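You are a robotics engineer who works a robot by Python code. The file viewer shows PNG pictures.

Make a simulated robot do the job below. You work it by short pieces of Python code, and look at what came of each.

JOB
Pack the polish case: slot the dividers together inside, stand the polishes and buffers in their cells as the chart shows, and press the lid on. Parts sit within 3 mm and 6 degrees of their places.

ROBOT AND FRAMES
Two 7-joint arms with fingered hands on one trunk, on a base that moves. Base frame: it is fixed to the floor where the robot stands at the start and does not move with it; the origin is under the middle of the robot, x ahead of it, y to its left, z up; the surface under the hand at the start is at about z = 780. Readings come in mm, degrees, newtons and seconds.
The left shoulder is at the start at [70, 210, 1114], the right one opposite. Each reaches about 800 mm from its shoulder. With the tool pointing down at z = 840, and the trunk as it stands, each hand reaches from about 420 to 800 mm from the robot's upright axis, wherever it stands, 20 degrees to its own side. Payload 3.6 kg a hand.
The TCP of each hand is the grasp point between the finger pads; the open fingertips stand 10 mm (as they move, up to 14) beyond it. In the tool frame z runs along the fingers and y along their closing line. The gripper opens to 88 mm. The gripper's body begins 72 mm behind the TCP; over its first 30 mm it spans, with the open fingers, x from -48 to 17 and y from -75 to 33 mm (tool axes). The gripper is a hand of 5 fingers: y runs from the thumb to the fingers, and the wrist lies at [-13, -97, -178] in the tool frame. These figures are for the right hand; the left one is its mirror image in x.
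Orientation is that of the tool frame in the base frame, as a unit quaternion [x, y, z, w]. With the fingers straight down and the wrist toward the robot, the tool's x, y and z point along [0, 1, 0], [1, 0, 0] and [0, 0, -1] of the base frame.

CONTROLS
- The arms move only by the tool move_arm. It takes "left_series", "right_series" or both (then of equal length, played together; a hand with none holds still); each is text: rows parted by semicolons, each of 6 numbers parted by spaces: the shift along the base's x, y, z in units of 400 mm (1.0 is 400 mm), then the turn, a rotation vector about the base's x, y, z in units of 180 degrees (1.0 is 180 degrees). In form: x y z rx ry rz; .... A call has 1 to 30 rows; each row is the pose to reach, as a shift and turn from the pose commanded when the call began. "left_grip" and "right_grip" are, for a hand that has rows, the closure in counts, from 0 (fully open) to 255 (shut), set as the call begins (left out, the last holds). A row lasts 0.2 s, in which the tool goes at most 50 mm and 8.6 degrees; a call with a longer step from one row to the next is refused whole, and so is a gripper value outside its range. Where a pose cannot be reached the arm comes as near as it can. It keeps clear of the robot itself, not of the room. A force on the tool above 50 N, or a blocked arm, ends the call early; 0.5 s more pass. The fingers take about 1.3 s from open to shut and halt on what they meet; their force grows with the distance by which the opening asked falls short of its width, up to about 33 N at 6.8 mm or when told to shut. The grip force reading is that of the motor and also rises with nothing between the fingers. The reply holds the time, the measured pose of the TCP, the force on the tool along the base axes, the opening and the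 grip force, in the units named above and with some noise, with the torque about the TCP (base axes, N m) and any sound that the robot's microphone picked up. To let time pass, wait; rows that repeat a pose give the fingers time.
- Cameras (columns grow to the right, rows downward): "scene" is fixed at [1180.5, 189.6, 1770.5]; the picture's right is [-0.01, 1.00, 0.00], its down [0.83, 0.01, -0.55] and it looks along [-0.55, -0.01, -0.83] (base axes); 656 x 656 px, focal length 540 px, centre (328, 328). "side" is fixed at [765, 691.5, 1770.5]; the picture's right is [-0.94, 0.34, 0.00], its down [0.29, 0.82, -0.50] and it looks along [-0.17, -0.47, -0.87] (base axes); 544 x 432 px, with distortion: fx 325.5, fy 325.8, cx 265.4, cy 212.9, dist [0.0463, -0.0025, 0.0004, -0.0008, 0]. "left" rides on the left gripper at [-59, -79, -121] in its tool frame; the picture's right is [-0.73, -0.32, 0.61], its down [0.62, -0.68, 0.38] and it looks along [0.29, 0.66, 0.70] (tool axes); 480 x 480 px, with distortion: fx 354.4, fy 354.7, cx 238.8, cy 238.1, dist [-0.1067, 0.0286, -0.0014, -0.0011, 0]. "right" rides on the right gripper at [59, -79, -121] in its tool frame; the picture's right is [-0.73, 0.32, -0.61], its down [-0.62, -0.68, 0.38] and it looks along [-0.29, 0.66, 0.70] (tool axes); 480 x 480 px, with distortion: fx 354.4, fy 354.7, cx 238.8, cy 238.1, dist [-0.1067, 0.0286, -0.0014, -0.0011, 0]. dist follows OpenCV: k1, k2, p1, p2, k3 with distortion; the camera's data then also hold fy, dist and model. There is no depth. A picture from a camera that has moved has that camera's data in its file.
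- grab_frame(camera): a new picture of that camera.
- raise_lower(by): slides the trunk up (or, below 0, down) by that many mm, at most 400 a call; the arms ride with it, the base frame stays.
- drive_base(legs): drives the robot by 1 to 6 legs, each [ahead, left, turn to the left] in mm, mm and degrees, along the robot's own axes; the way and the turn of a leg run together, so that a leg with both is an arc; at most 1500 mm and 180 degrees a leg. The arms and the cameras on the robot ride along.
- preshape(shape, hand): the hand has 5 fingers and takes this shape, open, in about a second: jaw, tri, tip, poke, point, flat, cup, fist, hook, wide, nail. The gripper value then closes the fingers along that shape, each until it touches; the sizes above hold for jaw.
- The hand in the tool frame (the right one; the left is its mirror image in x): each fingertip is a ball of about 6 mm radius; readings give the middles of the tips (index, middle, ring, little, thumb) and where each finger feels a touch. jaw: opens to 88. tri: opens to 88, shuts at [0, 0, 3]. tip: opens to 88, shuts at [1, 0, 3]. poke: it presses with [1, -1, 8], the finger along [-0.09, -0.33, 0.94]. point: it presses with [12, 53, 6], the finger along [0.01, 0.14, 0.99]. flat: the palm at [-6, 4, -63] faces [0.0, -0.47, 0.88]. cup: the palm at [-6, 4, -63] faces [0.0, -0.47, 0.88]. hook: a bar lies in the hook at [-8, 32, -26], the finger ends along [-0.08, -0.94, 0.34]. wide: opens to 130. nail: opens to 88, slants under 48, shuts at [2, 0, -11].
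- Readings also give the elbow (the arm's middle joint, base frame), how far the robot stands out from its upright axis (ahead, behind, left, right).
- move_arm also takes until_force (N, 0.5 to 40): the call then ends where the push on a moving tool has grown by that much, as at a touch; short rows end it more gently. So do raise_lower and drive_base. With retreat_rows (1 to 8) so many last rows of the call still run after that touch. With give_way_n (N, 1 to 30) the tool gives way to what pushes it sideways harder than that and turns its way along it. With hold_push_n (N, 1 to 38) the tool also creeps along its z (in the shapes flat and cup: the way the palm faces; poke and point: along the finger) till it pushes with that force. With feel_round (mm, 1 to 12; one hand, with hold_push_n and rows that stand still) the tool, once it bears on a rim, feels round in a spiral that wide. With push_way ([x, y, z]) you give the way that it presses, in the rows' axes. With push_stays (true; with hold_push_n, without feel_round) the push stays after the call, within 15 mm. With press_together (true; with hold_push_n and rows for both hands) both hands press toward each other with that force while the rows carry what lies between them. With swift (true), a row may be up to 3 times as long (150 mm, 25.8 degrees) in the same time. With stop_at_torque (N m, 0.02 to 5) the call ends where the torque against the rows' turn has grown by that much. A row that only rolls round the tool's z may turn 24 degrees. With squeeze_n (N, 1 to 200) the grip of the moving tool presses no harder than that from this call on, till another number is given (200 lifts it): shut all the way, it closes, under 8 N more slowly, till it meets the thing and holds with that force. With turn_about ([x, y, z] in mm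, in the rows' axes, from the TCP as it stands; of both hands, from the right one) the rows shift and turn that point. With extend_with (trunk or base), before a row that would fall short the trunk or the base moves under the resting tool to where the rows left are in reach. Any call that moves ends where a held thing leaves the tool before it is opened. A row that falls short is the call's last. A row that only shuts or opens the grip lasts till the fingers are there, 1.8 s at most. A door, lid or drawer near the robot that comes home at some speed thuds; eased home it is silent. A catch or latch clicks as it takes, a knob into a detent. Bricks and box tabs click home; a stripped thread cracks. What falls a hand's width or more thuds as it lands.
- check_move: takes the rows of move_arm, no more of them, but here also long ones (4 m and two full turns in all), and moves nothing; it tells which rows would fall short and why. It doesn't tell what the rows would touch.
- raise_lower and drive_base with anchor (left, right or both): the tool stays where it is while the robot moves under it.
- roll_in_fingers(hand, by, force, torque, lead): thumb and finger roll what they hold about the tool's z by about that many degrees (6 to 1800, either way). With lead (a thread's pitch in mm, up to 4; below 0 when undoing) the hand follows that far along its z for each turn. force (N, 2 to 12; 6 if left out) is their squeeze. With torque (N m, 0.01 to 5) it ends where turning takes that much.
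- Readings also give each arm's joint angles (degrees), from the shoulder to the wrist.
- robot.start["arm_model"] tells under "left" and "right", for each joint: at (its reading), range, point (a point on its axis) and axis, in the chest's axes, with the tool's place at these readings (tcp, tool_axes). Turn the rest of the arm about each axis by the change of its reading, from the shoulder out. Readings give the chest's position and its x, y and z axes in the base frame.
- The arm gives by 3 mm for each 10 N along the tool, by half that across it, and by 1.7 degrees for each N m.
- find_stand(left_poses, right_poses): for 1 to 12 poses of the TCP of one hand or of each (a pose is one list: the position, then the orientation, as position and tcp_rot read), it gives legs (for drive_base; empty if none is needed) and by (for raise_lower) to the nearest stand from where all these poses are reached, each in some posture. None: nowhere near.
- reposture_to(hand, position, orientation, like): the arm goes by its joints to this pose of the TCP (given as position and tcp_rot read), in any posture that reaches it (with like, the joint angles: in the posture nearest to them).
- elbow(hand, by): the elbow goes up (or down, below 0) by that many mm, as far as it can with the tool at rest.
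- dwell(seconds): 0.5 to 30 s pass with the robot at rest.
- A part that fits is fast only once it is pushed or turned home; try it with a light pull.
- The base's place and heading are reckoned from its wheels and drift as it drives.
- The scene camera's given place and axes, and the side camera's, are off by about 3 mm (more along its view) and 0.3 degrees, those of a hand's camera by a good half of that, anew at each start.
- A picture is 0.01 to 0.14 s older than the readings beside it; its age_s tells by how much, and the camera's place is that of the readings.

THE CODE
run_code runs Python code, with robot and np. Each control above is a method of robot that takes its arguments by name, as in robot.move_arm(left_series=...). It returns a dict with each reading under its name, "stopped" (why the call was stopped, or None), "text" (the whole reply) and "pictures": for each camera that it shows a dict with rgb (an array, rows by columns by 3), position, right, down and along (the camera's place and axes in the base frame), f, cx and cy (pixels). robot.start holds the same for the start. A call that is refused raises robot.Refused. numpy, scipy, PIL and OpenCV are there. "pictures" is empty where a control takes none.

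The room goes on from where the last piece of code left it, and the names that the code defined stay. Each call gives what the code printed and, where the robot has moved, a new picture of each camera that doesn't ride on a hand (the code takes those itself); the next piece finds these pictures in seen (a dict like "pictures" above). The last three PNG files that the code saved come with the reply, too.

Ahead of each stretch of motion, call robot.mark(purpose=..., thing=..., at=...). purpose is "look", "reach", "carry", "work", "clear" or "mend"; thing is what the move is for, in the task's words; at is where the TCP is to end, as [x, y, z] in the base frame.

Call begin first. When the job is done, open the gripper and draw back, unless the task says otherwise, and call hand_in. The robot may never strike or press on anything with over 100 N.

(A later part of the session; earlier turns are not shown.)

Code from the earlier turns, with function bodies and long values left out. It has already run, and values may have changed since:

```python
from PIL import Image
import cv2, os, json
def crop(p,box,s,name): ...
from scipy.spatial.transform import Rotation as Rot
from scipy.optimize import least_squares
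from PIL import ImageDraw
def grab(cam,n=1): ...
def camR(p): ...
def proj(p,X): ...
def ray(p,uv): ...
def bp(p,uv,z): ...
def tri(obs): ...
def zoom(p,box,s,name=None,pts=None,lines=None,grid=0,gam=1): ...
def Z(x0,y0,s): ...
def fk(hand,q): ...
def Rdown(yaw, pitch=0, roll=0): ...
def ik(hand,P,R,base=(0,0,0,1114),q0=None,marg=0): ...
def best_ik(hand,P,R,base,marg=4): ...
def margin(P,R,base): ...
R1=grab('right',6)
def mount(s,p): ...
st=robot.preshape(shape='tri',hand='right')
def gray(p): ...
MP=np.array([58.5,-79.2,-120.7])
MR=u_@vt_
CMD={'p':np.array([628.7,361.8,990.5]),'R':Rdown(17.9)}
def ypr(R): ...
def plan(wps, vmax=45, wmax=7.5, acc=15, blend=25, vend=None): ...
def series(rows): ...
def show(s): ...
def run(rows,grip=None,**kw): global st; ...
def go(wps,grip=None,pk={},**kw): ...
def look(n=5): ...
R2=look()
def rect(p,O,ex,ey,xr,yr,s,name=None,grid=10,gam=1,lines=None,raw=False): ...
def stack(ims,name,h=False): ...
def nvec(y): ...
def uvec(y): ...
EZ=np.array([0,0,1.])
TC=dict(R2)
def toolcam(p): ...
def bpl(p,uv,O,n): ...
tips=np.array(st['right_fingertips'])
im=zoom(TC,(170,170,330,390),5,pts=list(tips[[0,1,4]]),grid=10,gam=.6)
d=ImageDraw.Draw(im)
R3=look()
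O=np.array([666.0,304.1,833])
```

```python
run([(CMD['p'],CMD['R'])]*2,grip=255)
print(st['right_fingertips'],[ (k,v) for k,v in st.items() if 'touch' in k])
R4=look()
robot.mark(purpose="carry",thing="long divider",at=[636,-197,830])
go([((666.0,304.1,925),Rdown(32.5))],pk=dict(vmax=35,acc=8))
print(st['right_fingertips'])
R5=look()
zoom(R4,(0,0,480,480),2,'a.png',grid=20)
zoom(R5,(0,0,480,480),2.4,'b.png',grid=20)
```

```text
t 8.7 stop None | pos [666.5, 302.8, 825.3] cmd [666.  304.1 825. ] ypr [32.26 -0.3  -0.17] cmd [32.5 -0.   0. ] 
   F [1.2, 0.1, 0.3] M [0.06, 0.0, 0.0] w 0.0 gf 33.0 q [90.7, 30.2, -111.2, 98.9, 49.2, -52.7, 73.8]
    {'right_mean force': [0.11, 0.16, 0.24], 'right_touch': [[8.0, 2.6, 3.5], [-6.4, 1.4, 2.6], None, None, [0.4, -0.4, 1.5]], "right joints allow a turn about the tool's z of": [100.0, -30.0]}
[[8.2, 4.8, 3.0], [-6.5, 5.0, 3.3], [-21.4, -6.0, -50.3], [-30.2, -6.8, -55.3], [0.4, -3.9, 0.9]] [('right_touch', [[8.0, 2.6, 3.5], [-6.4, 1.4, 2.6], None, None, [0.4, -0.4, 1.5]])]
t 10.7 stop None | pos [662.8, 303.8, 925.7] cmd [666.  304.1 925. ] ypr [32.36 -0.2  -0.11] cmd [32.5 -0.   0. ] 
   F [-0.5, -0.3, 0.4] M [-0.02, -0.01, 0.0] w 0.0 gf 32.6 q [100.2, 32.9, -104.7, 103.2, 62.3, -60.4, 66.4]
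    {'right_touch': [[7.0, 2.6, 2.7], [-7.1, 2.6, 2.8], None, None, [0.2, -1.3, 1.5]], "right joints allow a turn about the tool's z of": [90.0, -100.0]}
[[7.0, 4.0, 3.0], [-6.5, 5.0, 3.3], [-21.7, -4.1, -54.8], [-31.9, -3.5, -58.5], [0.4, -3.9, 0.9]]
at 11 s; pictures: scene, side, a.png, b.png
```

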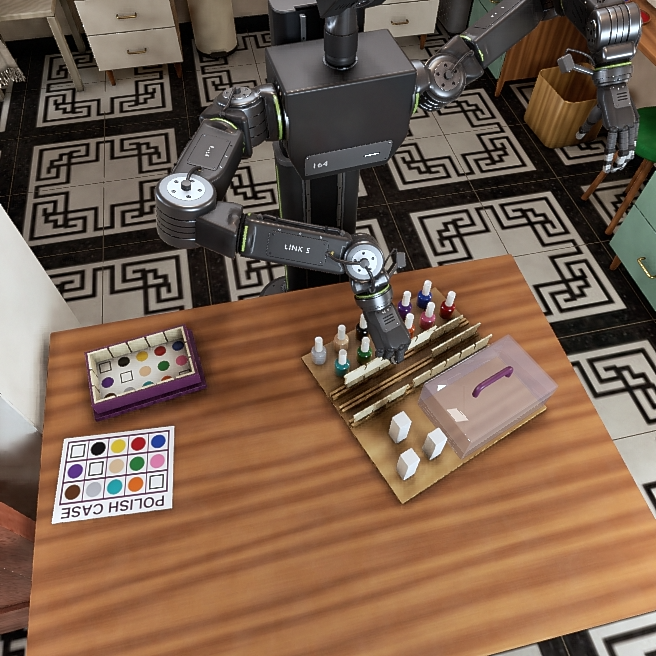

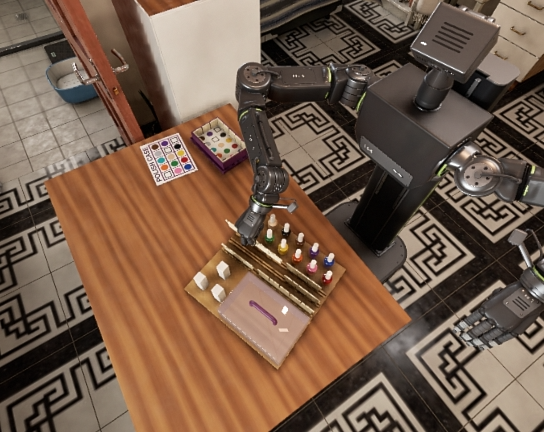

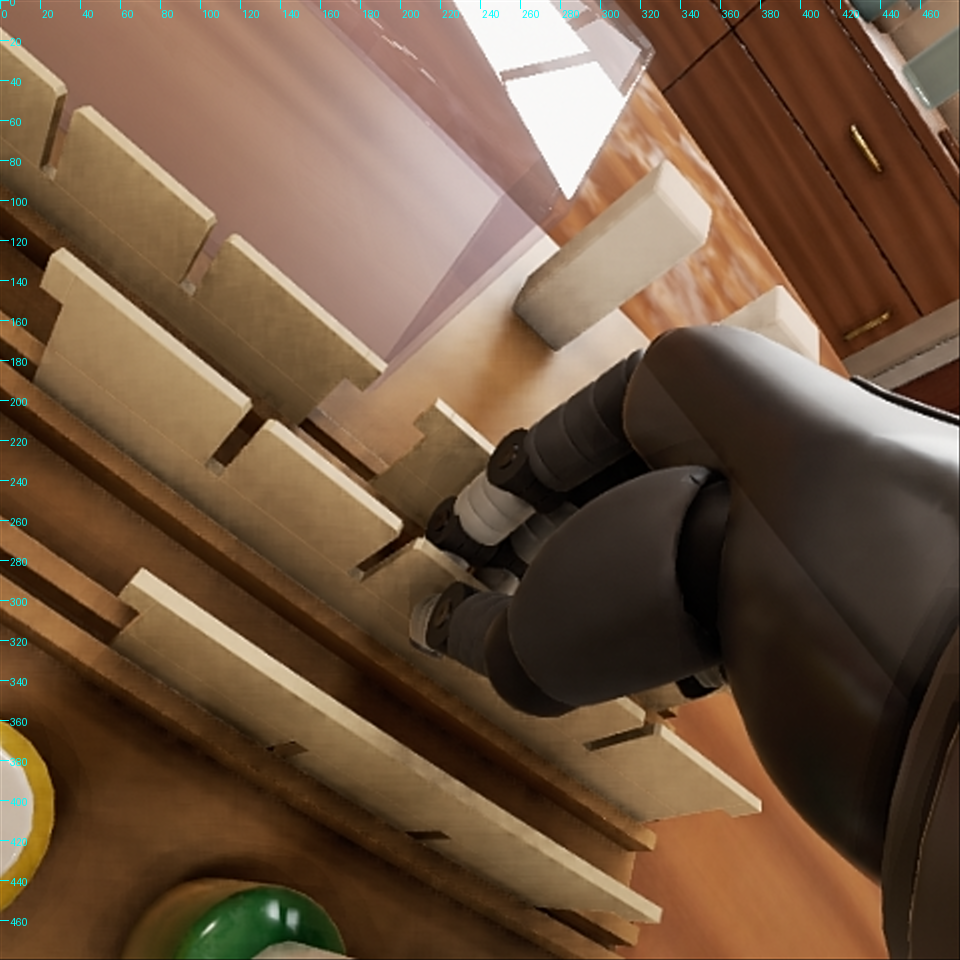

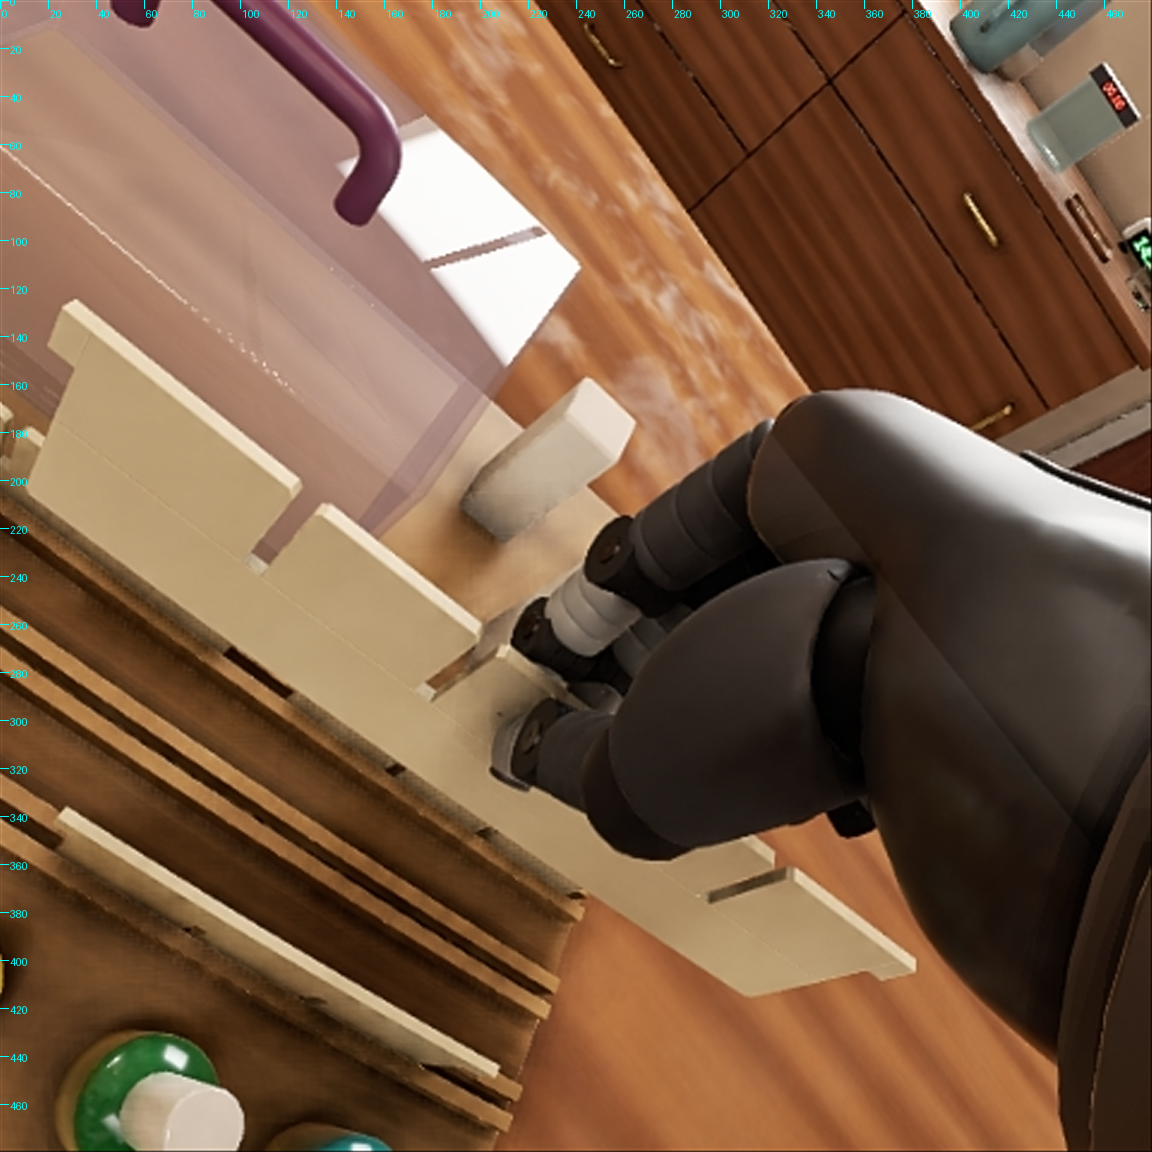

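```python
from scipy.ndimage import map_coordinates, gaussian_filter
def handmask(p,poly=None):
    m=np.zeros(p['rgb'].shape[:2],np.uint8)
    poly=poly or [(480,205),(360,158),(322,168),(255,208),(240,232),(212,250),(205,272),(225,286),(200,300),(192,322),(205,345),(245,362),(270,366),(335,346),(362,352),(385,395),(440,445),(445,480),(480,480)]
    cv2.fillPoly(m,[np.array(poly,np.int32)],1); return m
def prep(p):
    if 'lin' not in p: p['lin']=gaussian_filter((p['rgb']/255.)**1.6,(.6,.6,0))
    return p['lin']
def find_edges(p,segs,r=2.5,step=3,mask=None,thr=.012,trim=1.5):
    im=prep(p); H,W=im.shape[:2]; out=[]
    S=np.array([s[:2] for s in segs],float); uv=proj(p,S)
    offs=np.arange(-r-.5,r+.51,.25)
    for i in range(len(S)):
        L=np.linalg.norm(uv[i,1]-uv[i,0])
        if L<2*trim+.5 or L>3000 or np.any((S[i]-p['position'])@np.array(p['along'])<10): continue
        n=max(1,int((L-2*trim)/step)); ts=(trim+(np.arange(n)+.5)*(L-2*trim)/n)/L
        X=S[i,0]+ts[:,None]*(S[i,1]-S[i,0]); a=proj(p,X); d=proj(p,X+.01*(S[i,1]-S[i,0]))-a; d/=np.linalg.norm(d,axis=1)[:,None]; nn=np.c_[-d[:,1],d[:,0]]
        ok=(a[:,0]>3)&(a[:,0]<W-4)&(a[:,1]>3)&(a[:,1]<H-4)
        if mask is not None: ok&=mask[np.clip(a[:,1],0,H-1).astype(int),np.clip(a[:,0],0,W-1).astype(int)]==0
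        if not ok.any(): continue
        ts,a,d,nn=ts[ok],a[ok],d[ok],nn[ok]
        G=a[:,None,None,:]+offs[None,:,None,None]*nn[:,None,None,:]+np.array([-1,0,1.])[None,None,:,None]*d[:,None,None,:]
        pr=np.stack([map_coordinates(im[...,c],[G[...,1],G[...,0]],order=1).mean(-1) for c in range(3)],-1)
        g=pr[:,4:]-pr[:,:-4]; o=offs[2:-2]; gm=np.linalg.norm(g,axis=-1)
        pol=segs[i][2] if len(segs[i])>2 else None
        if pol is not None:   # 3D point on the brighter side
            sg=np.sign(((proj(p,S[i].mean(0)+np.array(pol)*.5)-proj(p,S[i].mean(0)))*nn.mean(0)).sum()); gm=gm*(g.sum(-1)*sg>0)
        for j in range(len(ts)):
            k=gm[j].argmax()
            if k==0 or k==len(o)-1 or gm[j,k]<thr: continue
            lo=max(0,k-3);hi=min(len(o),k+4); w=np.maximum(gm[j,lo:hi]-.7*gm[j,k],0)
            out.append((i,ts[j],*(a[j]+nn[j]*(w@o[lo:hi])/w.sum()),*nn[j],gm[j,k]))
    return np.array(out).reshape(-1,7)
def edge_res(p,segs,E):
    S=np.array([s[:2] for s in segs],float); i=E[:,0].astype(int)
    X=S[i,0]+E[:,1:2]*(S[i,1]-S[i,0])
    return ((proj(p,X)-E[:,2:4])*E[:,4:6]).sum(1)
def edge_fit(model,x0,sig,radii=(3,2,1.5),verbose=True,extra=None,prior=None):
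    # model(x)-> list of (cam,segs,mask)
    x=np.array(x0,float); xp=np.array(x0 if prior is None else prior,float); sig=np.array(sig,float)
    for r in radii:
        M=model(x); Es=[find_edges(p,s,r=r,mask=m) for p,s,m in M]
        def f(x):
            rs=[edge_res(p,s,E) for (p,s,m),E in zip(model(x),Es) if len(E)]
            rs=np.concatenate(rs)/.5
            rs=np.sign(rs)*np.sqrt(np.log1p(rs**2))
            return np.r_[rs,(x-xp)/sig,extra(x) if extra else []]
        s=least_squares(f,x,x_scale=np.minimum(sig,1),max_nfev=25); x=s.x
    rs=[edge_res(p,sg,E) for (p,sg,m),E in zip(model(x),Es)]
    cov=np.linalg.inv(s.jac.T@s.jac)
    if verbose: print('n',[len(r) for r in rs],'med|r|',np.array([np.median(abs(r)) if len(r) else 0 for r in rs]))
    return x,np.sqrt(np.diag(cov)),Es
def overlay(p,segs,box,s,name=None,E=None,gam=1):
    im=zoom(p,box,s,lines=[g[:2] for g in segs],gam=gam,grid=20)
    if E is not None:
        d=ImageDraw.Draw(im)
        for e in E: d.point(((e[2]-box[0])*s,(e[3]-box[1])*s),fill=(255,0,0)); d.point(((e[2]-box[0])*s+1,(e[3]-box[1])*s),fill=(255,0,0))
    if name: im.save(name)
    return im
def xf(segs,R,t): return [(R@np.array(s[0],float)+t,R@np.array(s[1],float)+t)+tuple(R@np.array(q,float) for q in s[2:]) for s in segs]
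# divider in its own frame: x along, y normal (near face at -t/2), z DOWN from the top edge
DIM=dict(p=38.,t=3.,eb=1.5,ear=5.,he=8.,H=44.,w=3.6,sd=22.)
def div_segs(n,D,camx,bottom=True,hvis=99):
    p,t,he,H,w,sd=[D[k] for k in('p','t','he','H','w','sd')]; lb=n*p/2+D['eb']; lt=lb+D['ear']; S=[]; y=-t/2
    sl=[(i-(n-2)/2)*p for i in range(n-1)]; Hh=min(H,hvis)
    Y=lambda x,side: (t/2 if (camx-x)*side>0 else -t/2)   # silhouette face of an edge whose free side is 'side'
    br=[-lt]+([v for s in sl for v in(s-w/2-1,s+w/2+1)] if n==5 else [])+[lt]
    for a,b in zip(br[::2],br[1::2]):
        S.append(((a,-y,0),(b,-y,0),(0,-1,0))); S.append(((a,y,0),(b,y,0),(0,1,0)))
    for s in(-1,1):
        S.append(((s*lt,y,0),(s*lt,-y,0),(-s,0,0)))
        S.append(((s*lt,Y(s*lt,s),0),(s*lt,Y(s*lt,s),he)))
        S.append(((s*lt,y,he),(s*lb,y,he)))
        S.append(((s*lb,Y(s*lb,s),he+4),(s*lb,Y(s*lb,s),Hh)))
    for s in sl:
        z0,z1=(3,sd-3) if n==5 else (H-sd,Hh)
        S.append(((s-w/2,y,z0),(s-w/2,y,z1))); S.append(((s+w/2,y,z0),(s+w/2,y,z1)))
        zz=sd if n==5 else H-sd
        S.append(((s-w/2,y,zz),(s+w/2,y,zz)))
    if bottom:
        br=[-lb]+([v for s in sl for v in(s-w/2-1,s+w/2+1)] if n==3 else [])+[lb]
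        for a,b in zip(br[::2],br[1::2]): S.append(((a,y,H),(b,y,H)))
    return S
def rv(v): return Rot.from_rotvec(np.radians(v)).as_matrix()
HM=handmask(R5)
T5=toolcam(R5); T3=toolcam(R3)
z24=Z(0,0,2.4)
pp=[((101.5,1.5,0),z24(76,298)),((96.5,-1.5,44),z24(27,491)),((-96.5,-1.5,44),z24(750,996)),((-101.5,1.5,0),z24(916,959)),((57,-1.5,22),z24(255,571)),((19,-1.5,22),z24(424,697)),((-57,-1.5,22),z24(708,900))]
s=least_squares(lambda x:np.concatenate([proj(T5,rv(x[3:])@np.array(X)+x[:3])-uv for X,uv in pp]),[0,0,-8,0,0,0]);print(s.x,s.fun)
keys=['t','eb','ear','he','H','w','sd']
O3=CMD['R'].T@(np.array([666.0,304.1,833])-(R3['position']-CMD['R']@MP))
def m(x):
    D=dict(DIM,**dict(zip(keys,x[6:13])))
    return [(T5,xf(div_segs(5,D,58),rv(x[3:6]),x[:3]),HM),(T3,xf(div_segs(5,D,58,False,32),rv(x[16:19]),x[13:16]),handmask(R3,[(480,205),(360,158),(322,168),(255,208),(205,262),(205,280),(245,305),(192,312),(192,340),(245,366),(275,378),(335,346),(362,352),(385,395),(440,445),(445,480),(480,480)]))]
x,sd,Es=edge_fit(m,np.r_[s.x,[DIM[k] for k in keys],0,-.5,-7,0,0,0],[5]*6+[2]*7+[5,5,5,.3,3,3])
print(x[:6],dict(zip(keys,x[6:13].round(2))),x[13:]);print(sd)
overlay(T5,m(x)[0][1],(0,110,400,430),3.6,'a.png',Es[0])
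overlay(T3,m(x)[1][1],(0,110,400,430),3.6,'b.png',Es[1])
```

```text
[-0.29  2.37 -9.29  6.66 -0.25 -0.47] [ 0.52  0.64 -0.44 -0.29 -0.4  -0.21  0.82  0.09 -0.72 -0.55  0.59  0.24 -0.45 -0.04]
n [376, 254] med|r| [0.05 0.03]
[ 0.23  2.89 -8.28  7.55 -0.46 -0.21] {'t': np.float64(3.08), 'eb': np.float64(1.72), 'ear': np.float64(5.1), 'he': np.float64(8.82), 'H': np.float64(43.86), 'w': np.float64(3.81), 'sd': np.float64(21.79)} [ 0.38 -0.31 -7.14 -0.08  0.24 -0.28]
[0.05 0.1  0.13 0.27 0.05 0.04 0.03 0.1  0.09 0.12 0.3  0.06 0.23 0.05 0.1  0.15 0.24 0.08 0.05]
at 11 s; pictures: a.png, b.png
```

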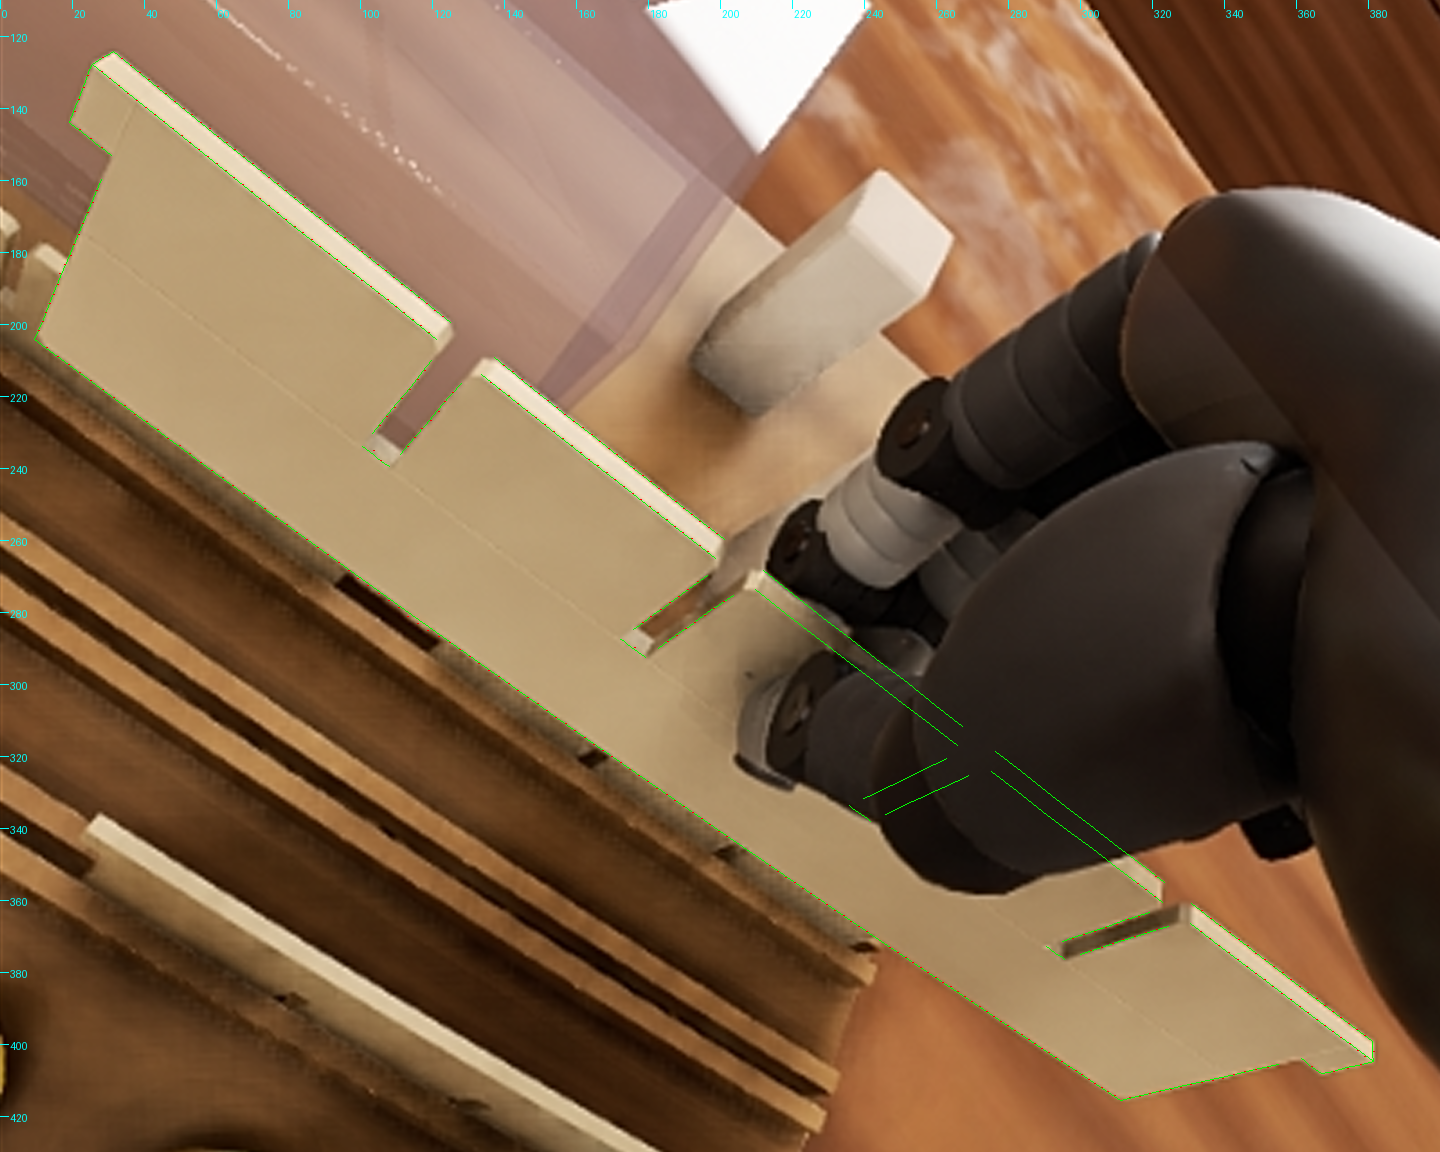

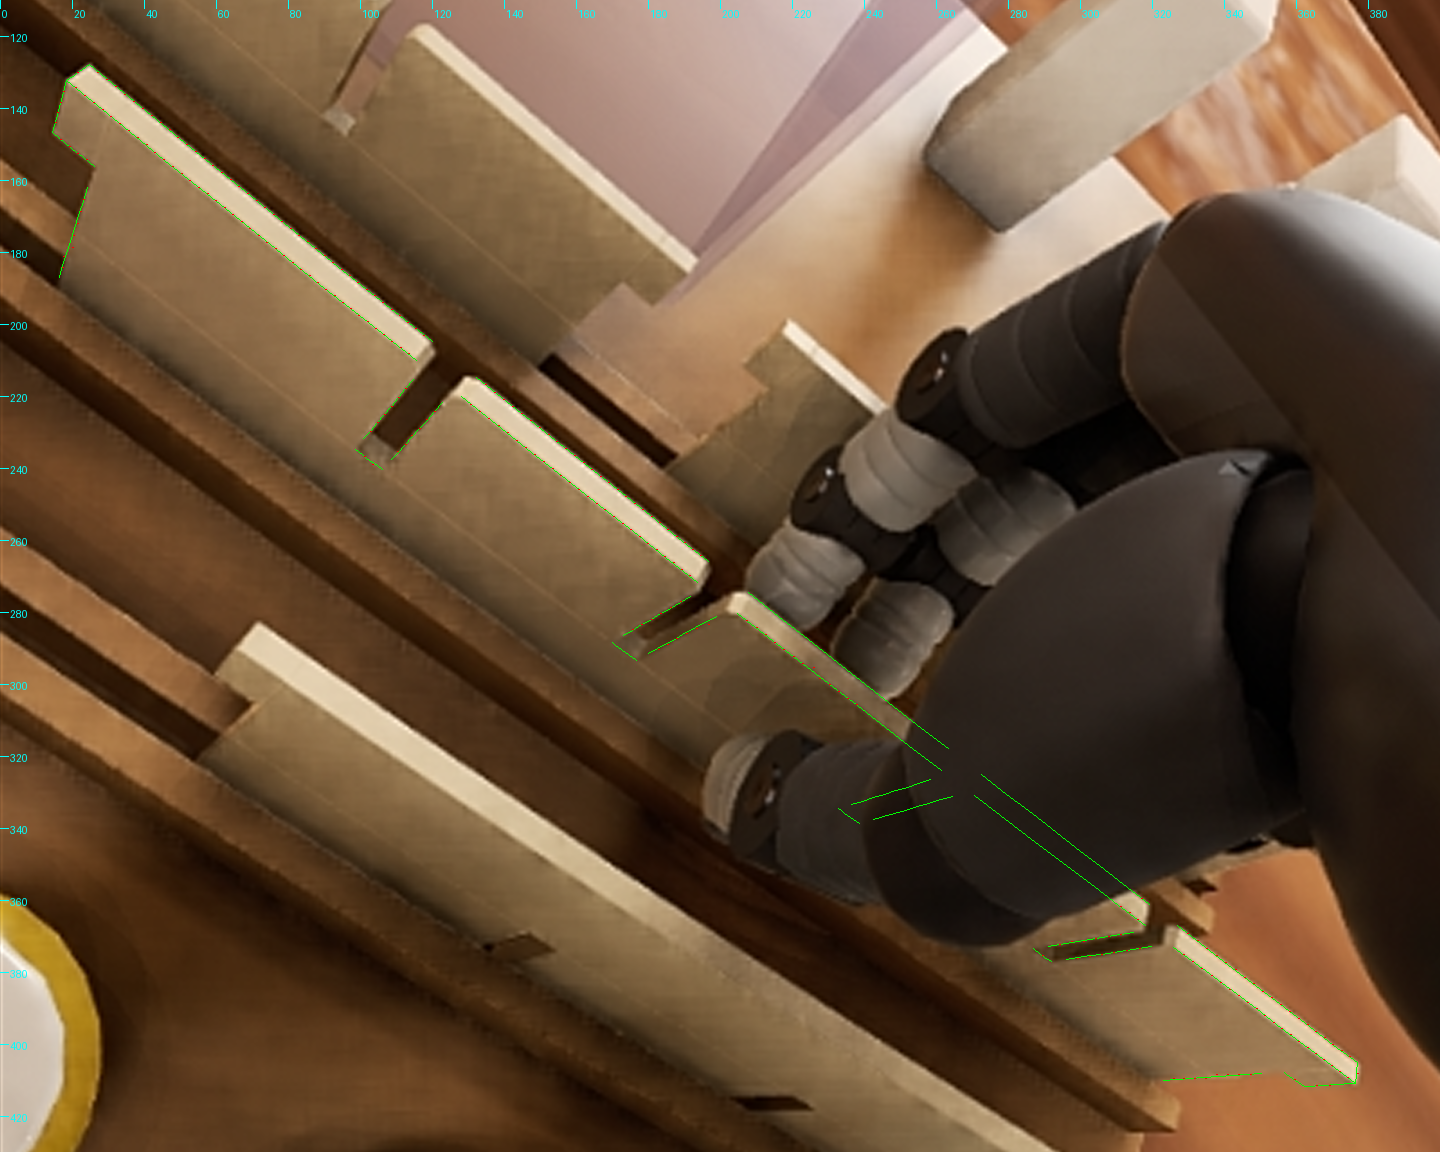

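```python
DIM.update(t=3.0,eb=1.7,ear=5.1,he=8.9,H=43.9,w=3.8,sd=21.9)
def fit_held(p,n,x0,show_=None,mask=None,radii=(4,2.5,1.5)):
    Tc=toolcam(p); mk=HM if mask is None else mask
    m=lambda x:[(Tc,xf(div_segs(n,DIM,58-x0[0]),rv(x[3:6]),x[:3]),mk)]
    x,sd,Es=edge_fit(m,x0,[5]*6,radii)
    if show_: overlay(Tc,m(x)[0][1],(0,100,400,440),3.3,show_,Es[0])
    print('held',x,'sd',sd); return x
hx=fit_held(R5,5,x[:6])
def tool_for(Rw,pw,hx,ref=(0,0,0)):
    # tool pose that puts the held part's point ref at pw with axes Rw
    R=Rw@rv(hx[3:6]).T
    return np.array(pw)-R@(rv(hx[3:6])@np.array(ref,float)+hx[:3]),R
cc=np.array([636,-197,0.]);cyaw=21
P_,R_=tool_for(Rdown(cyaw),cc-19*nvec(cyaw)+[0,0,875],hx,(0,0,44))
print(P_,ypr(R_))
rows=plan([((660,150,930),Rdown(29,2)),(P_,R_)],blend=100)
print(robot.check_move(right_series=series(rows))['text'])
run(rows)
R6=look()
zoom(R6,(0,0,480,480),2.6,'a.png',grid=20)
```

```text
n [374] med|r| [0.07]
held [ 0.23  2.84 -8.35  7.54 -0.45 -0.21] sd [0.04 0.05 0.07 0.05 0.05 0.03]
[ 616.72 -204.57  910.35] [20.76  7.54  0.46]
every row is in reach
right fingertips at the last pose, as now bent (base frame): [[618.0, -198.0, 909.0], [624.0, -211.0, 909.0], [613.0, -230.0, 965.0], [616.0, -240.0, 969.0], [612.0, -207.0, 909.0]]
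t 14.7 stop None | pos [619.1, -207.2, 914.2] cmd [ 616.72 -204.57  910.35] ypr [20.79  7.05  0.27] cmd [20.76  7.54  0.46] 
   F [0.0, 0.3, -0.5] M [-0.03, -0.04, -0.02] w 0.0 gf 33.0 q [107.5, 118.1, -106.2, 111.4, 90.5, -48.8, -11.5]
    {'right_touch': [[6.9, 1.5, 2.8], [-7.1, 1.6, 1.8], None, None, [-0.1, -1.8, 2.1]], "right joints allow a turn about the tool's z of": [70.0, -60.0]}
at 15 s; pictures: scene, side, a.png
```

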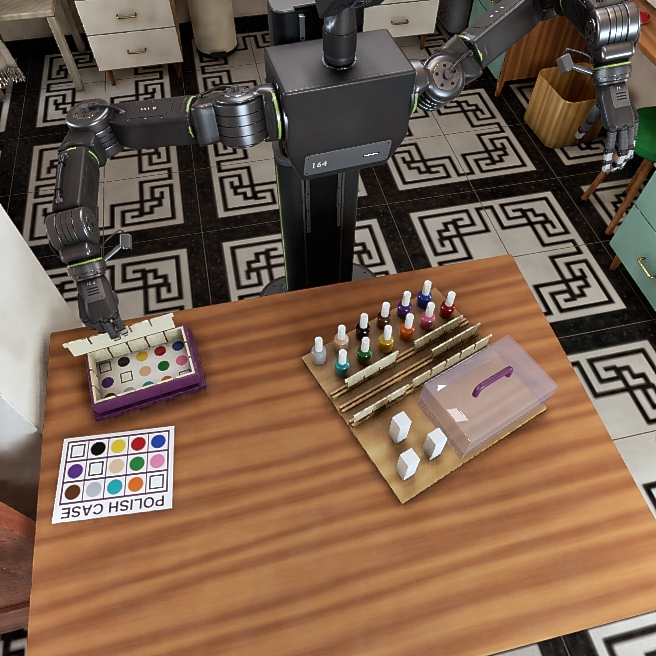

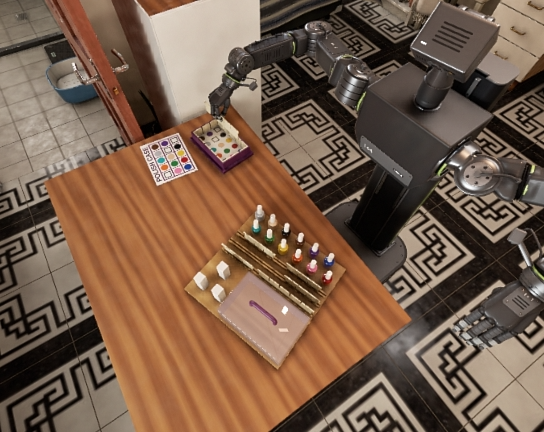

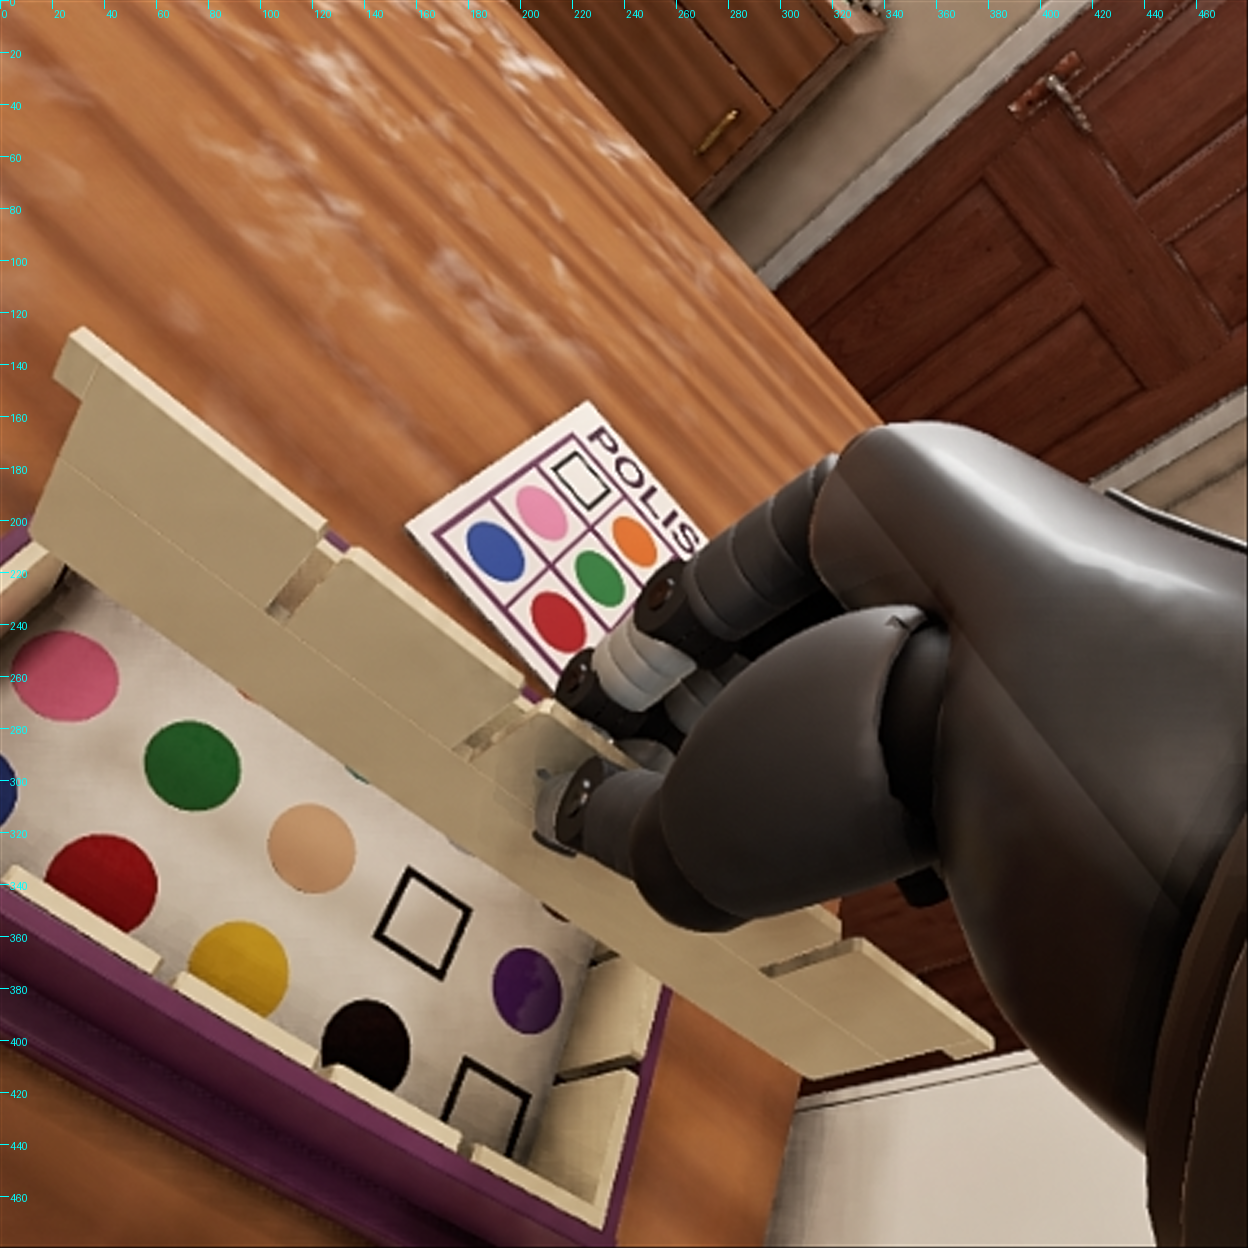

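```python
def tcp_of(p):
    R=camR(p).T@MR; return p['position']-R@MP,R
a,b=tcp_of(R6);print(a,ypr(b), st['chest position'])
for p in (R2,R3,R4,R5): a,b=tcp_of(p); print(a,ypr(b),p['cmd'][0])
zoom(R6,(0,300,130,440),8,'a.png',grid=10,gam=.8)
zoom(R6,(150,350,280,480),8,'b.png',grid=10,gam=.8)
stack([rect(R6,(636,-197,z),-uvec(21),nvec(21),(-115,115),(-80,40),5.5) for z in (828,792)],'c.png')
```

```text
[ 617.73 -207.58  914.84] [20.95  7.17  0.38] [111.2, 187.2, 1114.2]
[666.3  301.54 880.74] [32.4  -0.13 -0.02] [666.8 302.3 880. ]
[666.04 303.34 826.04] [32.39 -0.29 -0.04] [666.  304.1 825. ]
[666.47 303.6  825.83] [32.42 -0.21 -0.03] [666.  304.1 825. ]
[664.22 304.14 926.32] [32.43 -0.29 -0.02] [666.  304.1 925. ]
at 15 s; pictures: a.png, b.png, c.png
```

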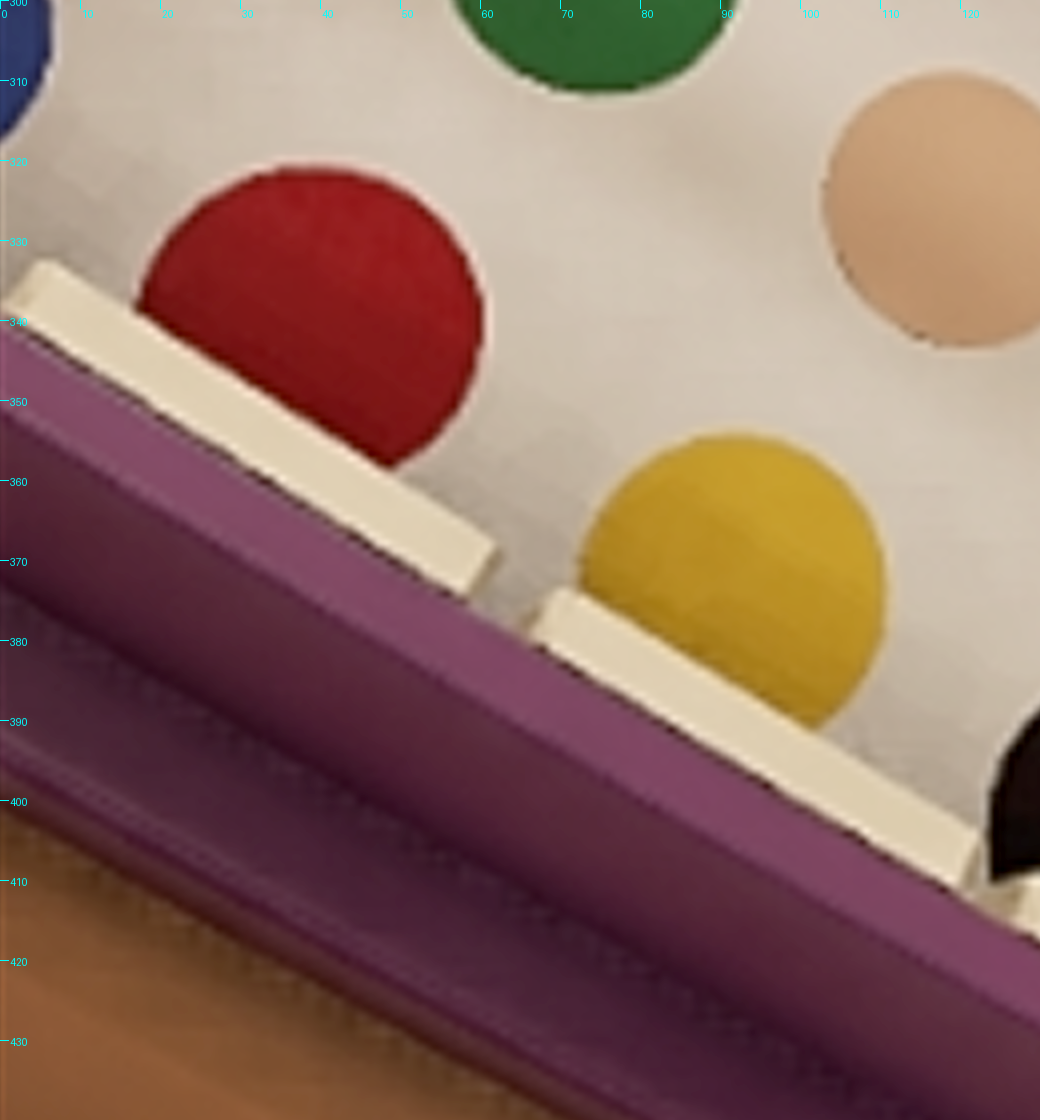

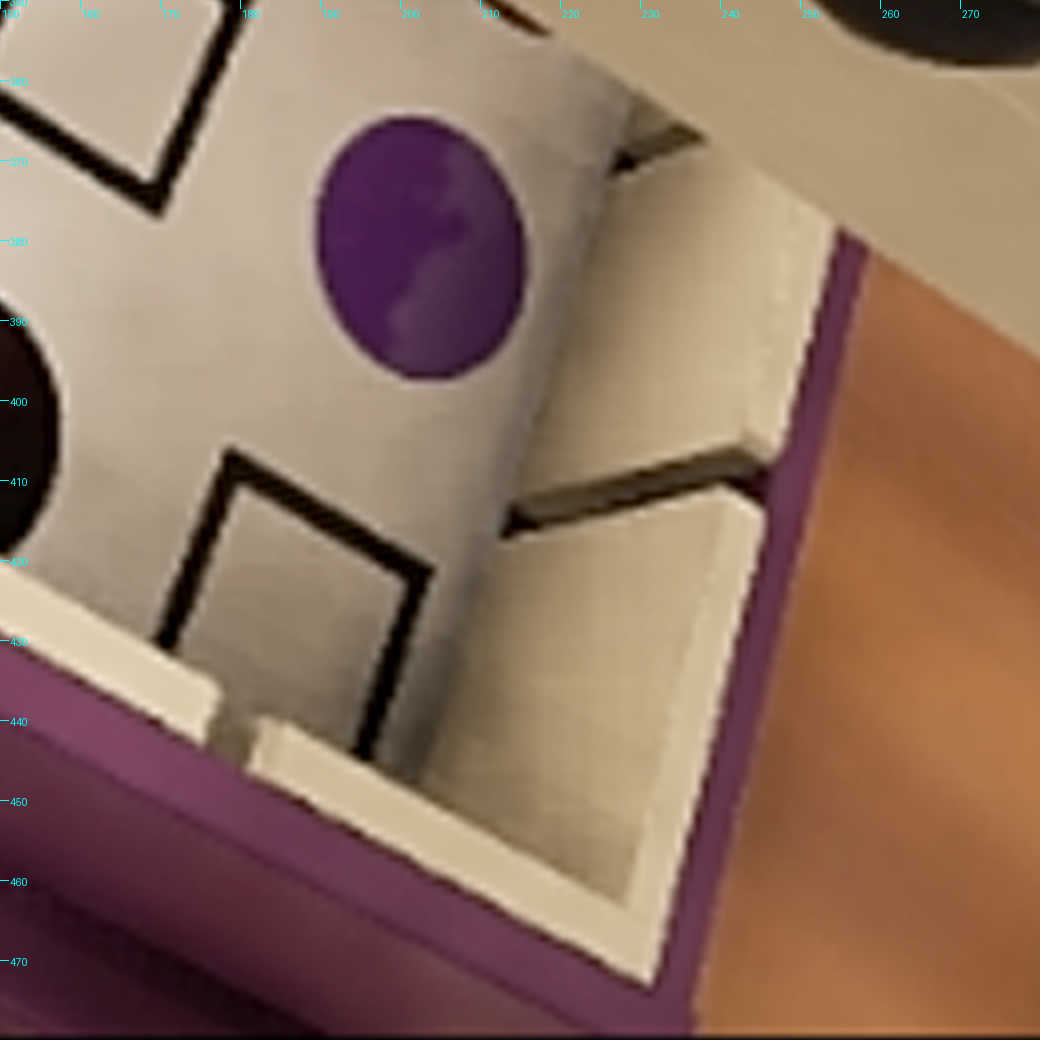

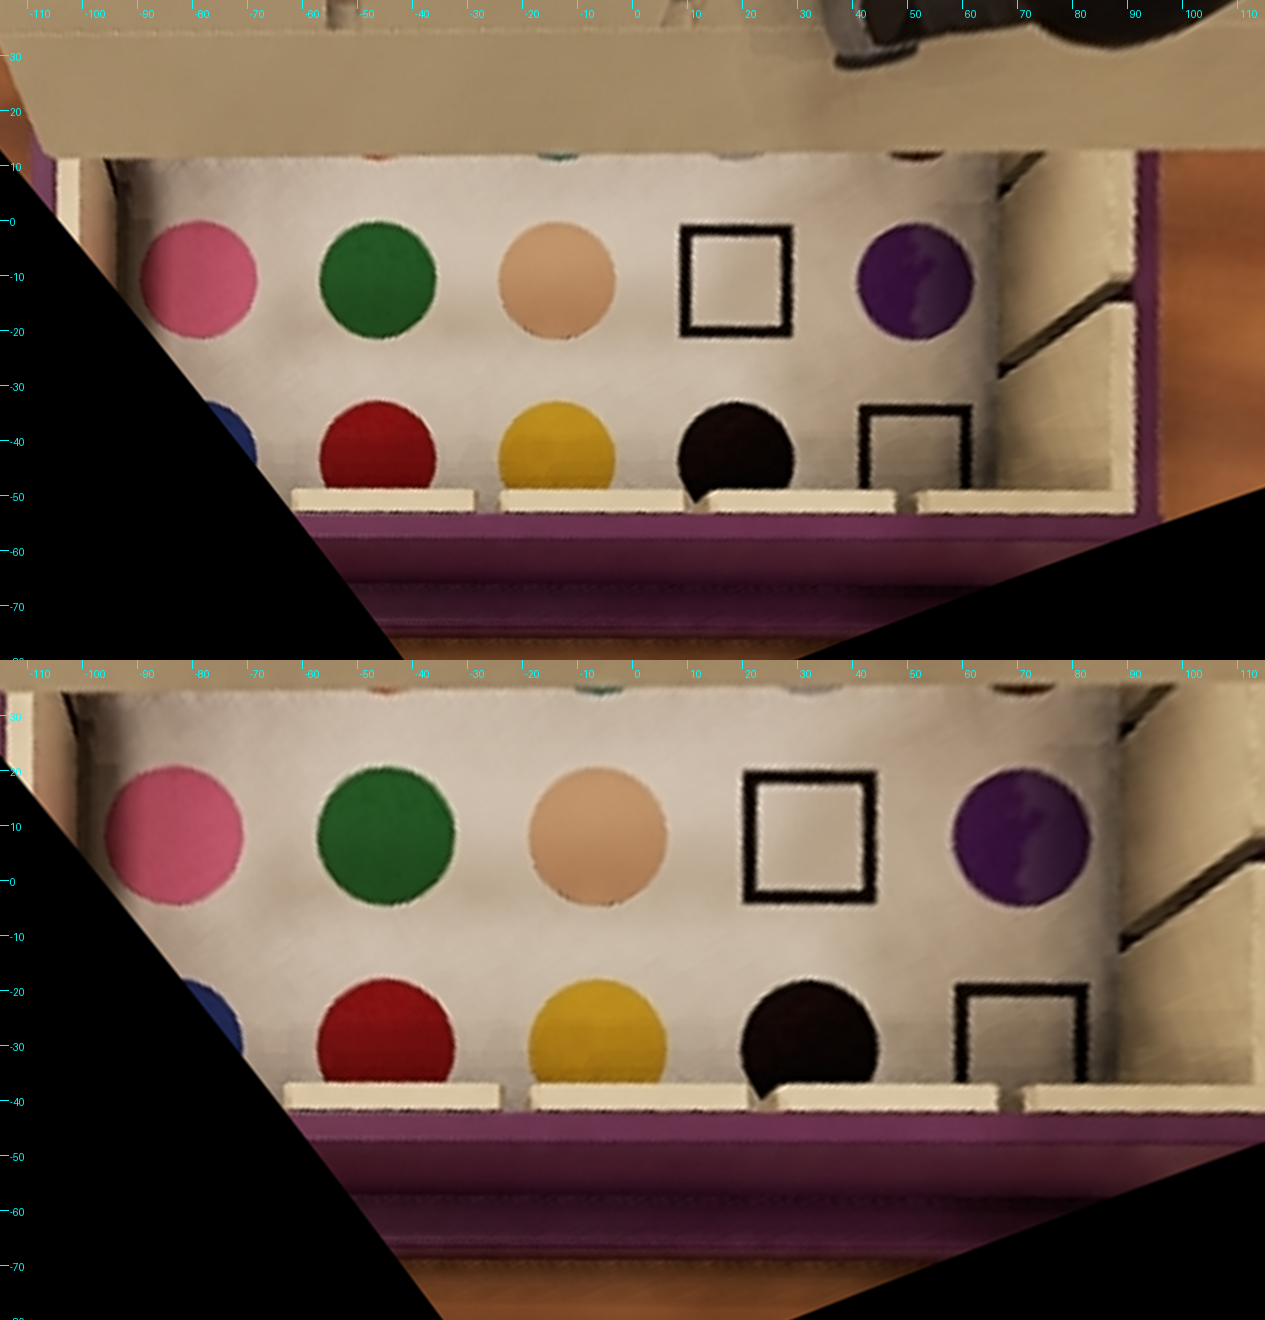

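```python
CD=dict(ei=-1.5,tl=4.,tw=4.,dep=35.,gw=3.8,rm=12.2,sq=12.,sqi=9.7)
chart=[['buf','black','yellow','red','blue'],['purple','buf','nude','green','pink'],['brown','silver','teal','orange','buf']]  # rows near->far, columns right->left (u rising)
def case_segs(C,cam,marks=True):
    # case frame: x along the long side, y across (away from robot), z down from the rim; cam in that frame
    p=38.; hx_,hy_=2.5*p+C['ei'],1.5*p+C['ei']; tl,tw,dep,gw=C['tl'],C['tw'],C['dep'],C['gw']; S=[]
    for ax,hl,hn,n in((0,hx_,hy_,5),(1,hy_,hx_,3)):
        Pt=(lambda a,b,z:(a,b,z)) if ax==0 else (lambda a,b,z:(b,a,z))
        sl=[(i-(n-2)/2)*p for i in range(n-1)]
        br=[-hl]+[v for s in sl for v in(s-gw/2-1,s+gw/2+1)]+[hl]
        cb=cam[1-ax]
        for sd_ in(-1,1):
            inner_vis=(cb*sd_<hn)
            for a,b in zip(br[::2],br[1::2]):
                S.append((Pt(a,sd_*hn,0),Pt(b,sd_*hn,0),Pt(0,sd_,0)))
                S.append((Pt(a,sd_*(hn+tl),0),Pt(b,sd_*(hn+tl),0),Pt(0,-sd_,0)))
            S.append((Pt(-hl-tl-tw,sd_*(hn+tl+tw),0),Pt(hl+tl+tw,sd_*(hn+tl+tw),0)))
            for s in sl:
                for e in(-1,1):
                    S.append((Pt(s+e*gw/2,sd_*hn,2),Pt(s+e*gw/2,sd_*hn,dep-2 if inner_vis else 2.01),Pt(e,0,0)))
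    if marks:
        for r in range(3):
            for c in range(5):
                o=np.array([(c-2)*p,(r-1)*p,dep])
                if chart[r][c]=='buf':
                    for h,sg in((C['sq'],1),(C['sqi'],-1)):
                        q=[np.array(v)*1. for v in((1,1,0),(1,-1,0),(-1,-1,0),(-1,1,0),(1,1,0))]
                        for a,b in zip(q[:-1],q[1:]): S.append((o+a*h,o+b*h,(a+b)/2*sg))
                else:
                    an=np.linspace(0,2*np.pi,17); q=np.c_[np.cos(an),np.sin(an),0*an]
                    for a,b in zip(q[:-1],q[1:]): S.append((o+a*C['rm'],o+b*C['rm']))
    return S
def fillhull(m,p,X,dil=2):
    uv=proj(p,np.array(X)); h=cv2.convexHull(np.clip(uv,-2000,2000).astype(np.int32)); cv2.fillConvexPoly(m,h,1); cv2.polylines(m,[h],True,1,2*dil); return m
def boxpts(hx_,hy_,z0,z1,c=(0,0)): return np.array([(c[0]+a*hx_,c[1]+b*hy_,z) for a in(-1,1) for b in(-1,1) for z in(z0,z1)],float)
def held_mask(Tc,n,hx,base=None):
    m=(HM if base is None else base).copy(); R=rv(hx[3:6])
    fillhull(m,Tc,boxpts(n*19+1.7,1.5,0,44)@R.T+hx[:3]); fillhull(m,Tc,boxpts(n*19+6.8,1.5,0,9)@R.T+hx[:3]); return m
def case_vis(S,cam,C):
    # keep what lies below the rim only where the ray leaves through the opening
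    hx_,hy_=95+C['ei'],57+C['ei']; keep=[]
    for i,s in enumerate(S):
        ok=True
        for X in s[:2]:
            X=np.array(X,float)
            if X[2]>2.5:
                Q=X+(cam-X)*X[2]/(X[2]-cam[2]); ok&=abs(Q[0])<hx_-.3 and abs(Q[1])<hy_-.3
        if ok: keep.append(i)
    return keep
def pose_in_tool(Rw,pw,p):
    t,R=tcp_of(p); return R.T@Rw,R.T@(np.array(pw)-t)
def case_view(Tc,R0_,t0,mask):
    cam=R0_.T@(Tc['position']-t0); keep=case_vis(case_segs(CD,cam),cam,CD)
    def f(x,C):
        S=case_segs(C,cam); return (Tc,xf([S[i] for i in keep],R0_@rv(x[3:6]),t0+R0_@x[:3]),mask)
    return f
hx=fit_held(R6,5,hx)
CP=np.array([641.3,-188.5,828.]);CR=Rdown(21)
T6=toolcam(R6); Ra,ta=pose_in_tool(CR,CP,R6); f6=case_view(T6,Ra,ta,held_mask(T6,5,hx))
ck=list(CD)
m=lambda x:[f6(x[:6],dict(zip(ck,x[6:])))]
x,sd,Es=edge_fit(m,np.r_[np.zeros(6),[CD[k] for k in ck]],[5]*3+[2]*3+[.02]*8,(4,3))
x,sd,Es=edge_fit(m,x,[5]*3+[2]*3+[2]*8,(2,1.5,1.5))
print(x[:6],dict(zip(ck,x[6:].round(2))));print(sd)
overlay(T6,m(x)[0][1],(0,190,290,480),4.4,'a.png',Es[0])
```

```text
n [376] med|r| [0.1]
held [-0.15  3.08 -8.39  8.06 -0.45 -0.45] sd [0.05 0.05 0.07 0.06 0.05 0.04]
n [520] med|r| [0.25]
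n [510] med|r| [0.07]
[ 0.85 -1.82 -1.08 -0.01  0.25  0.04] {'ei': np.float64(-1.57), 'tl': np.float64(4.03), 'tw': np.float64(4.62), 'dep': np.float64(33.73), 'gw': np.float64(3.92), 'rm': np.float64(12.68), 'sq': np.float64(12.06), 'sqi': np.float64(9.47)}
[0.1  0.13 0.27 0.15 0.15 0.05 0.09 0.04 0.04 0.21 0.21 0.04 0.06 0.07]
at 15 s; pictures: a.png
```

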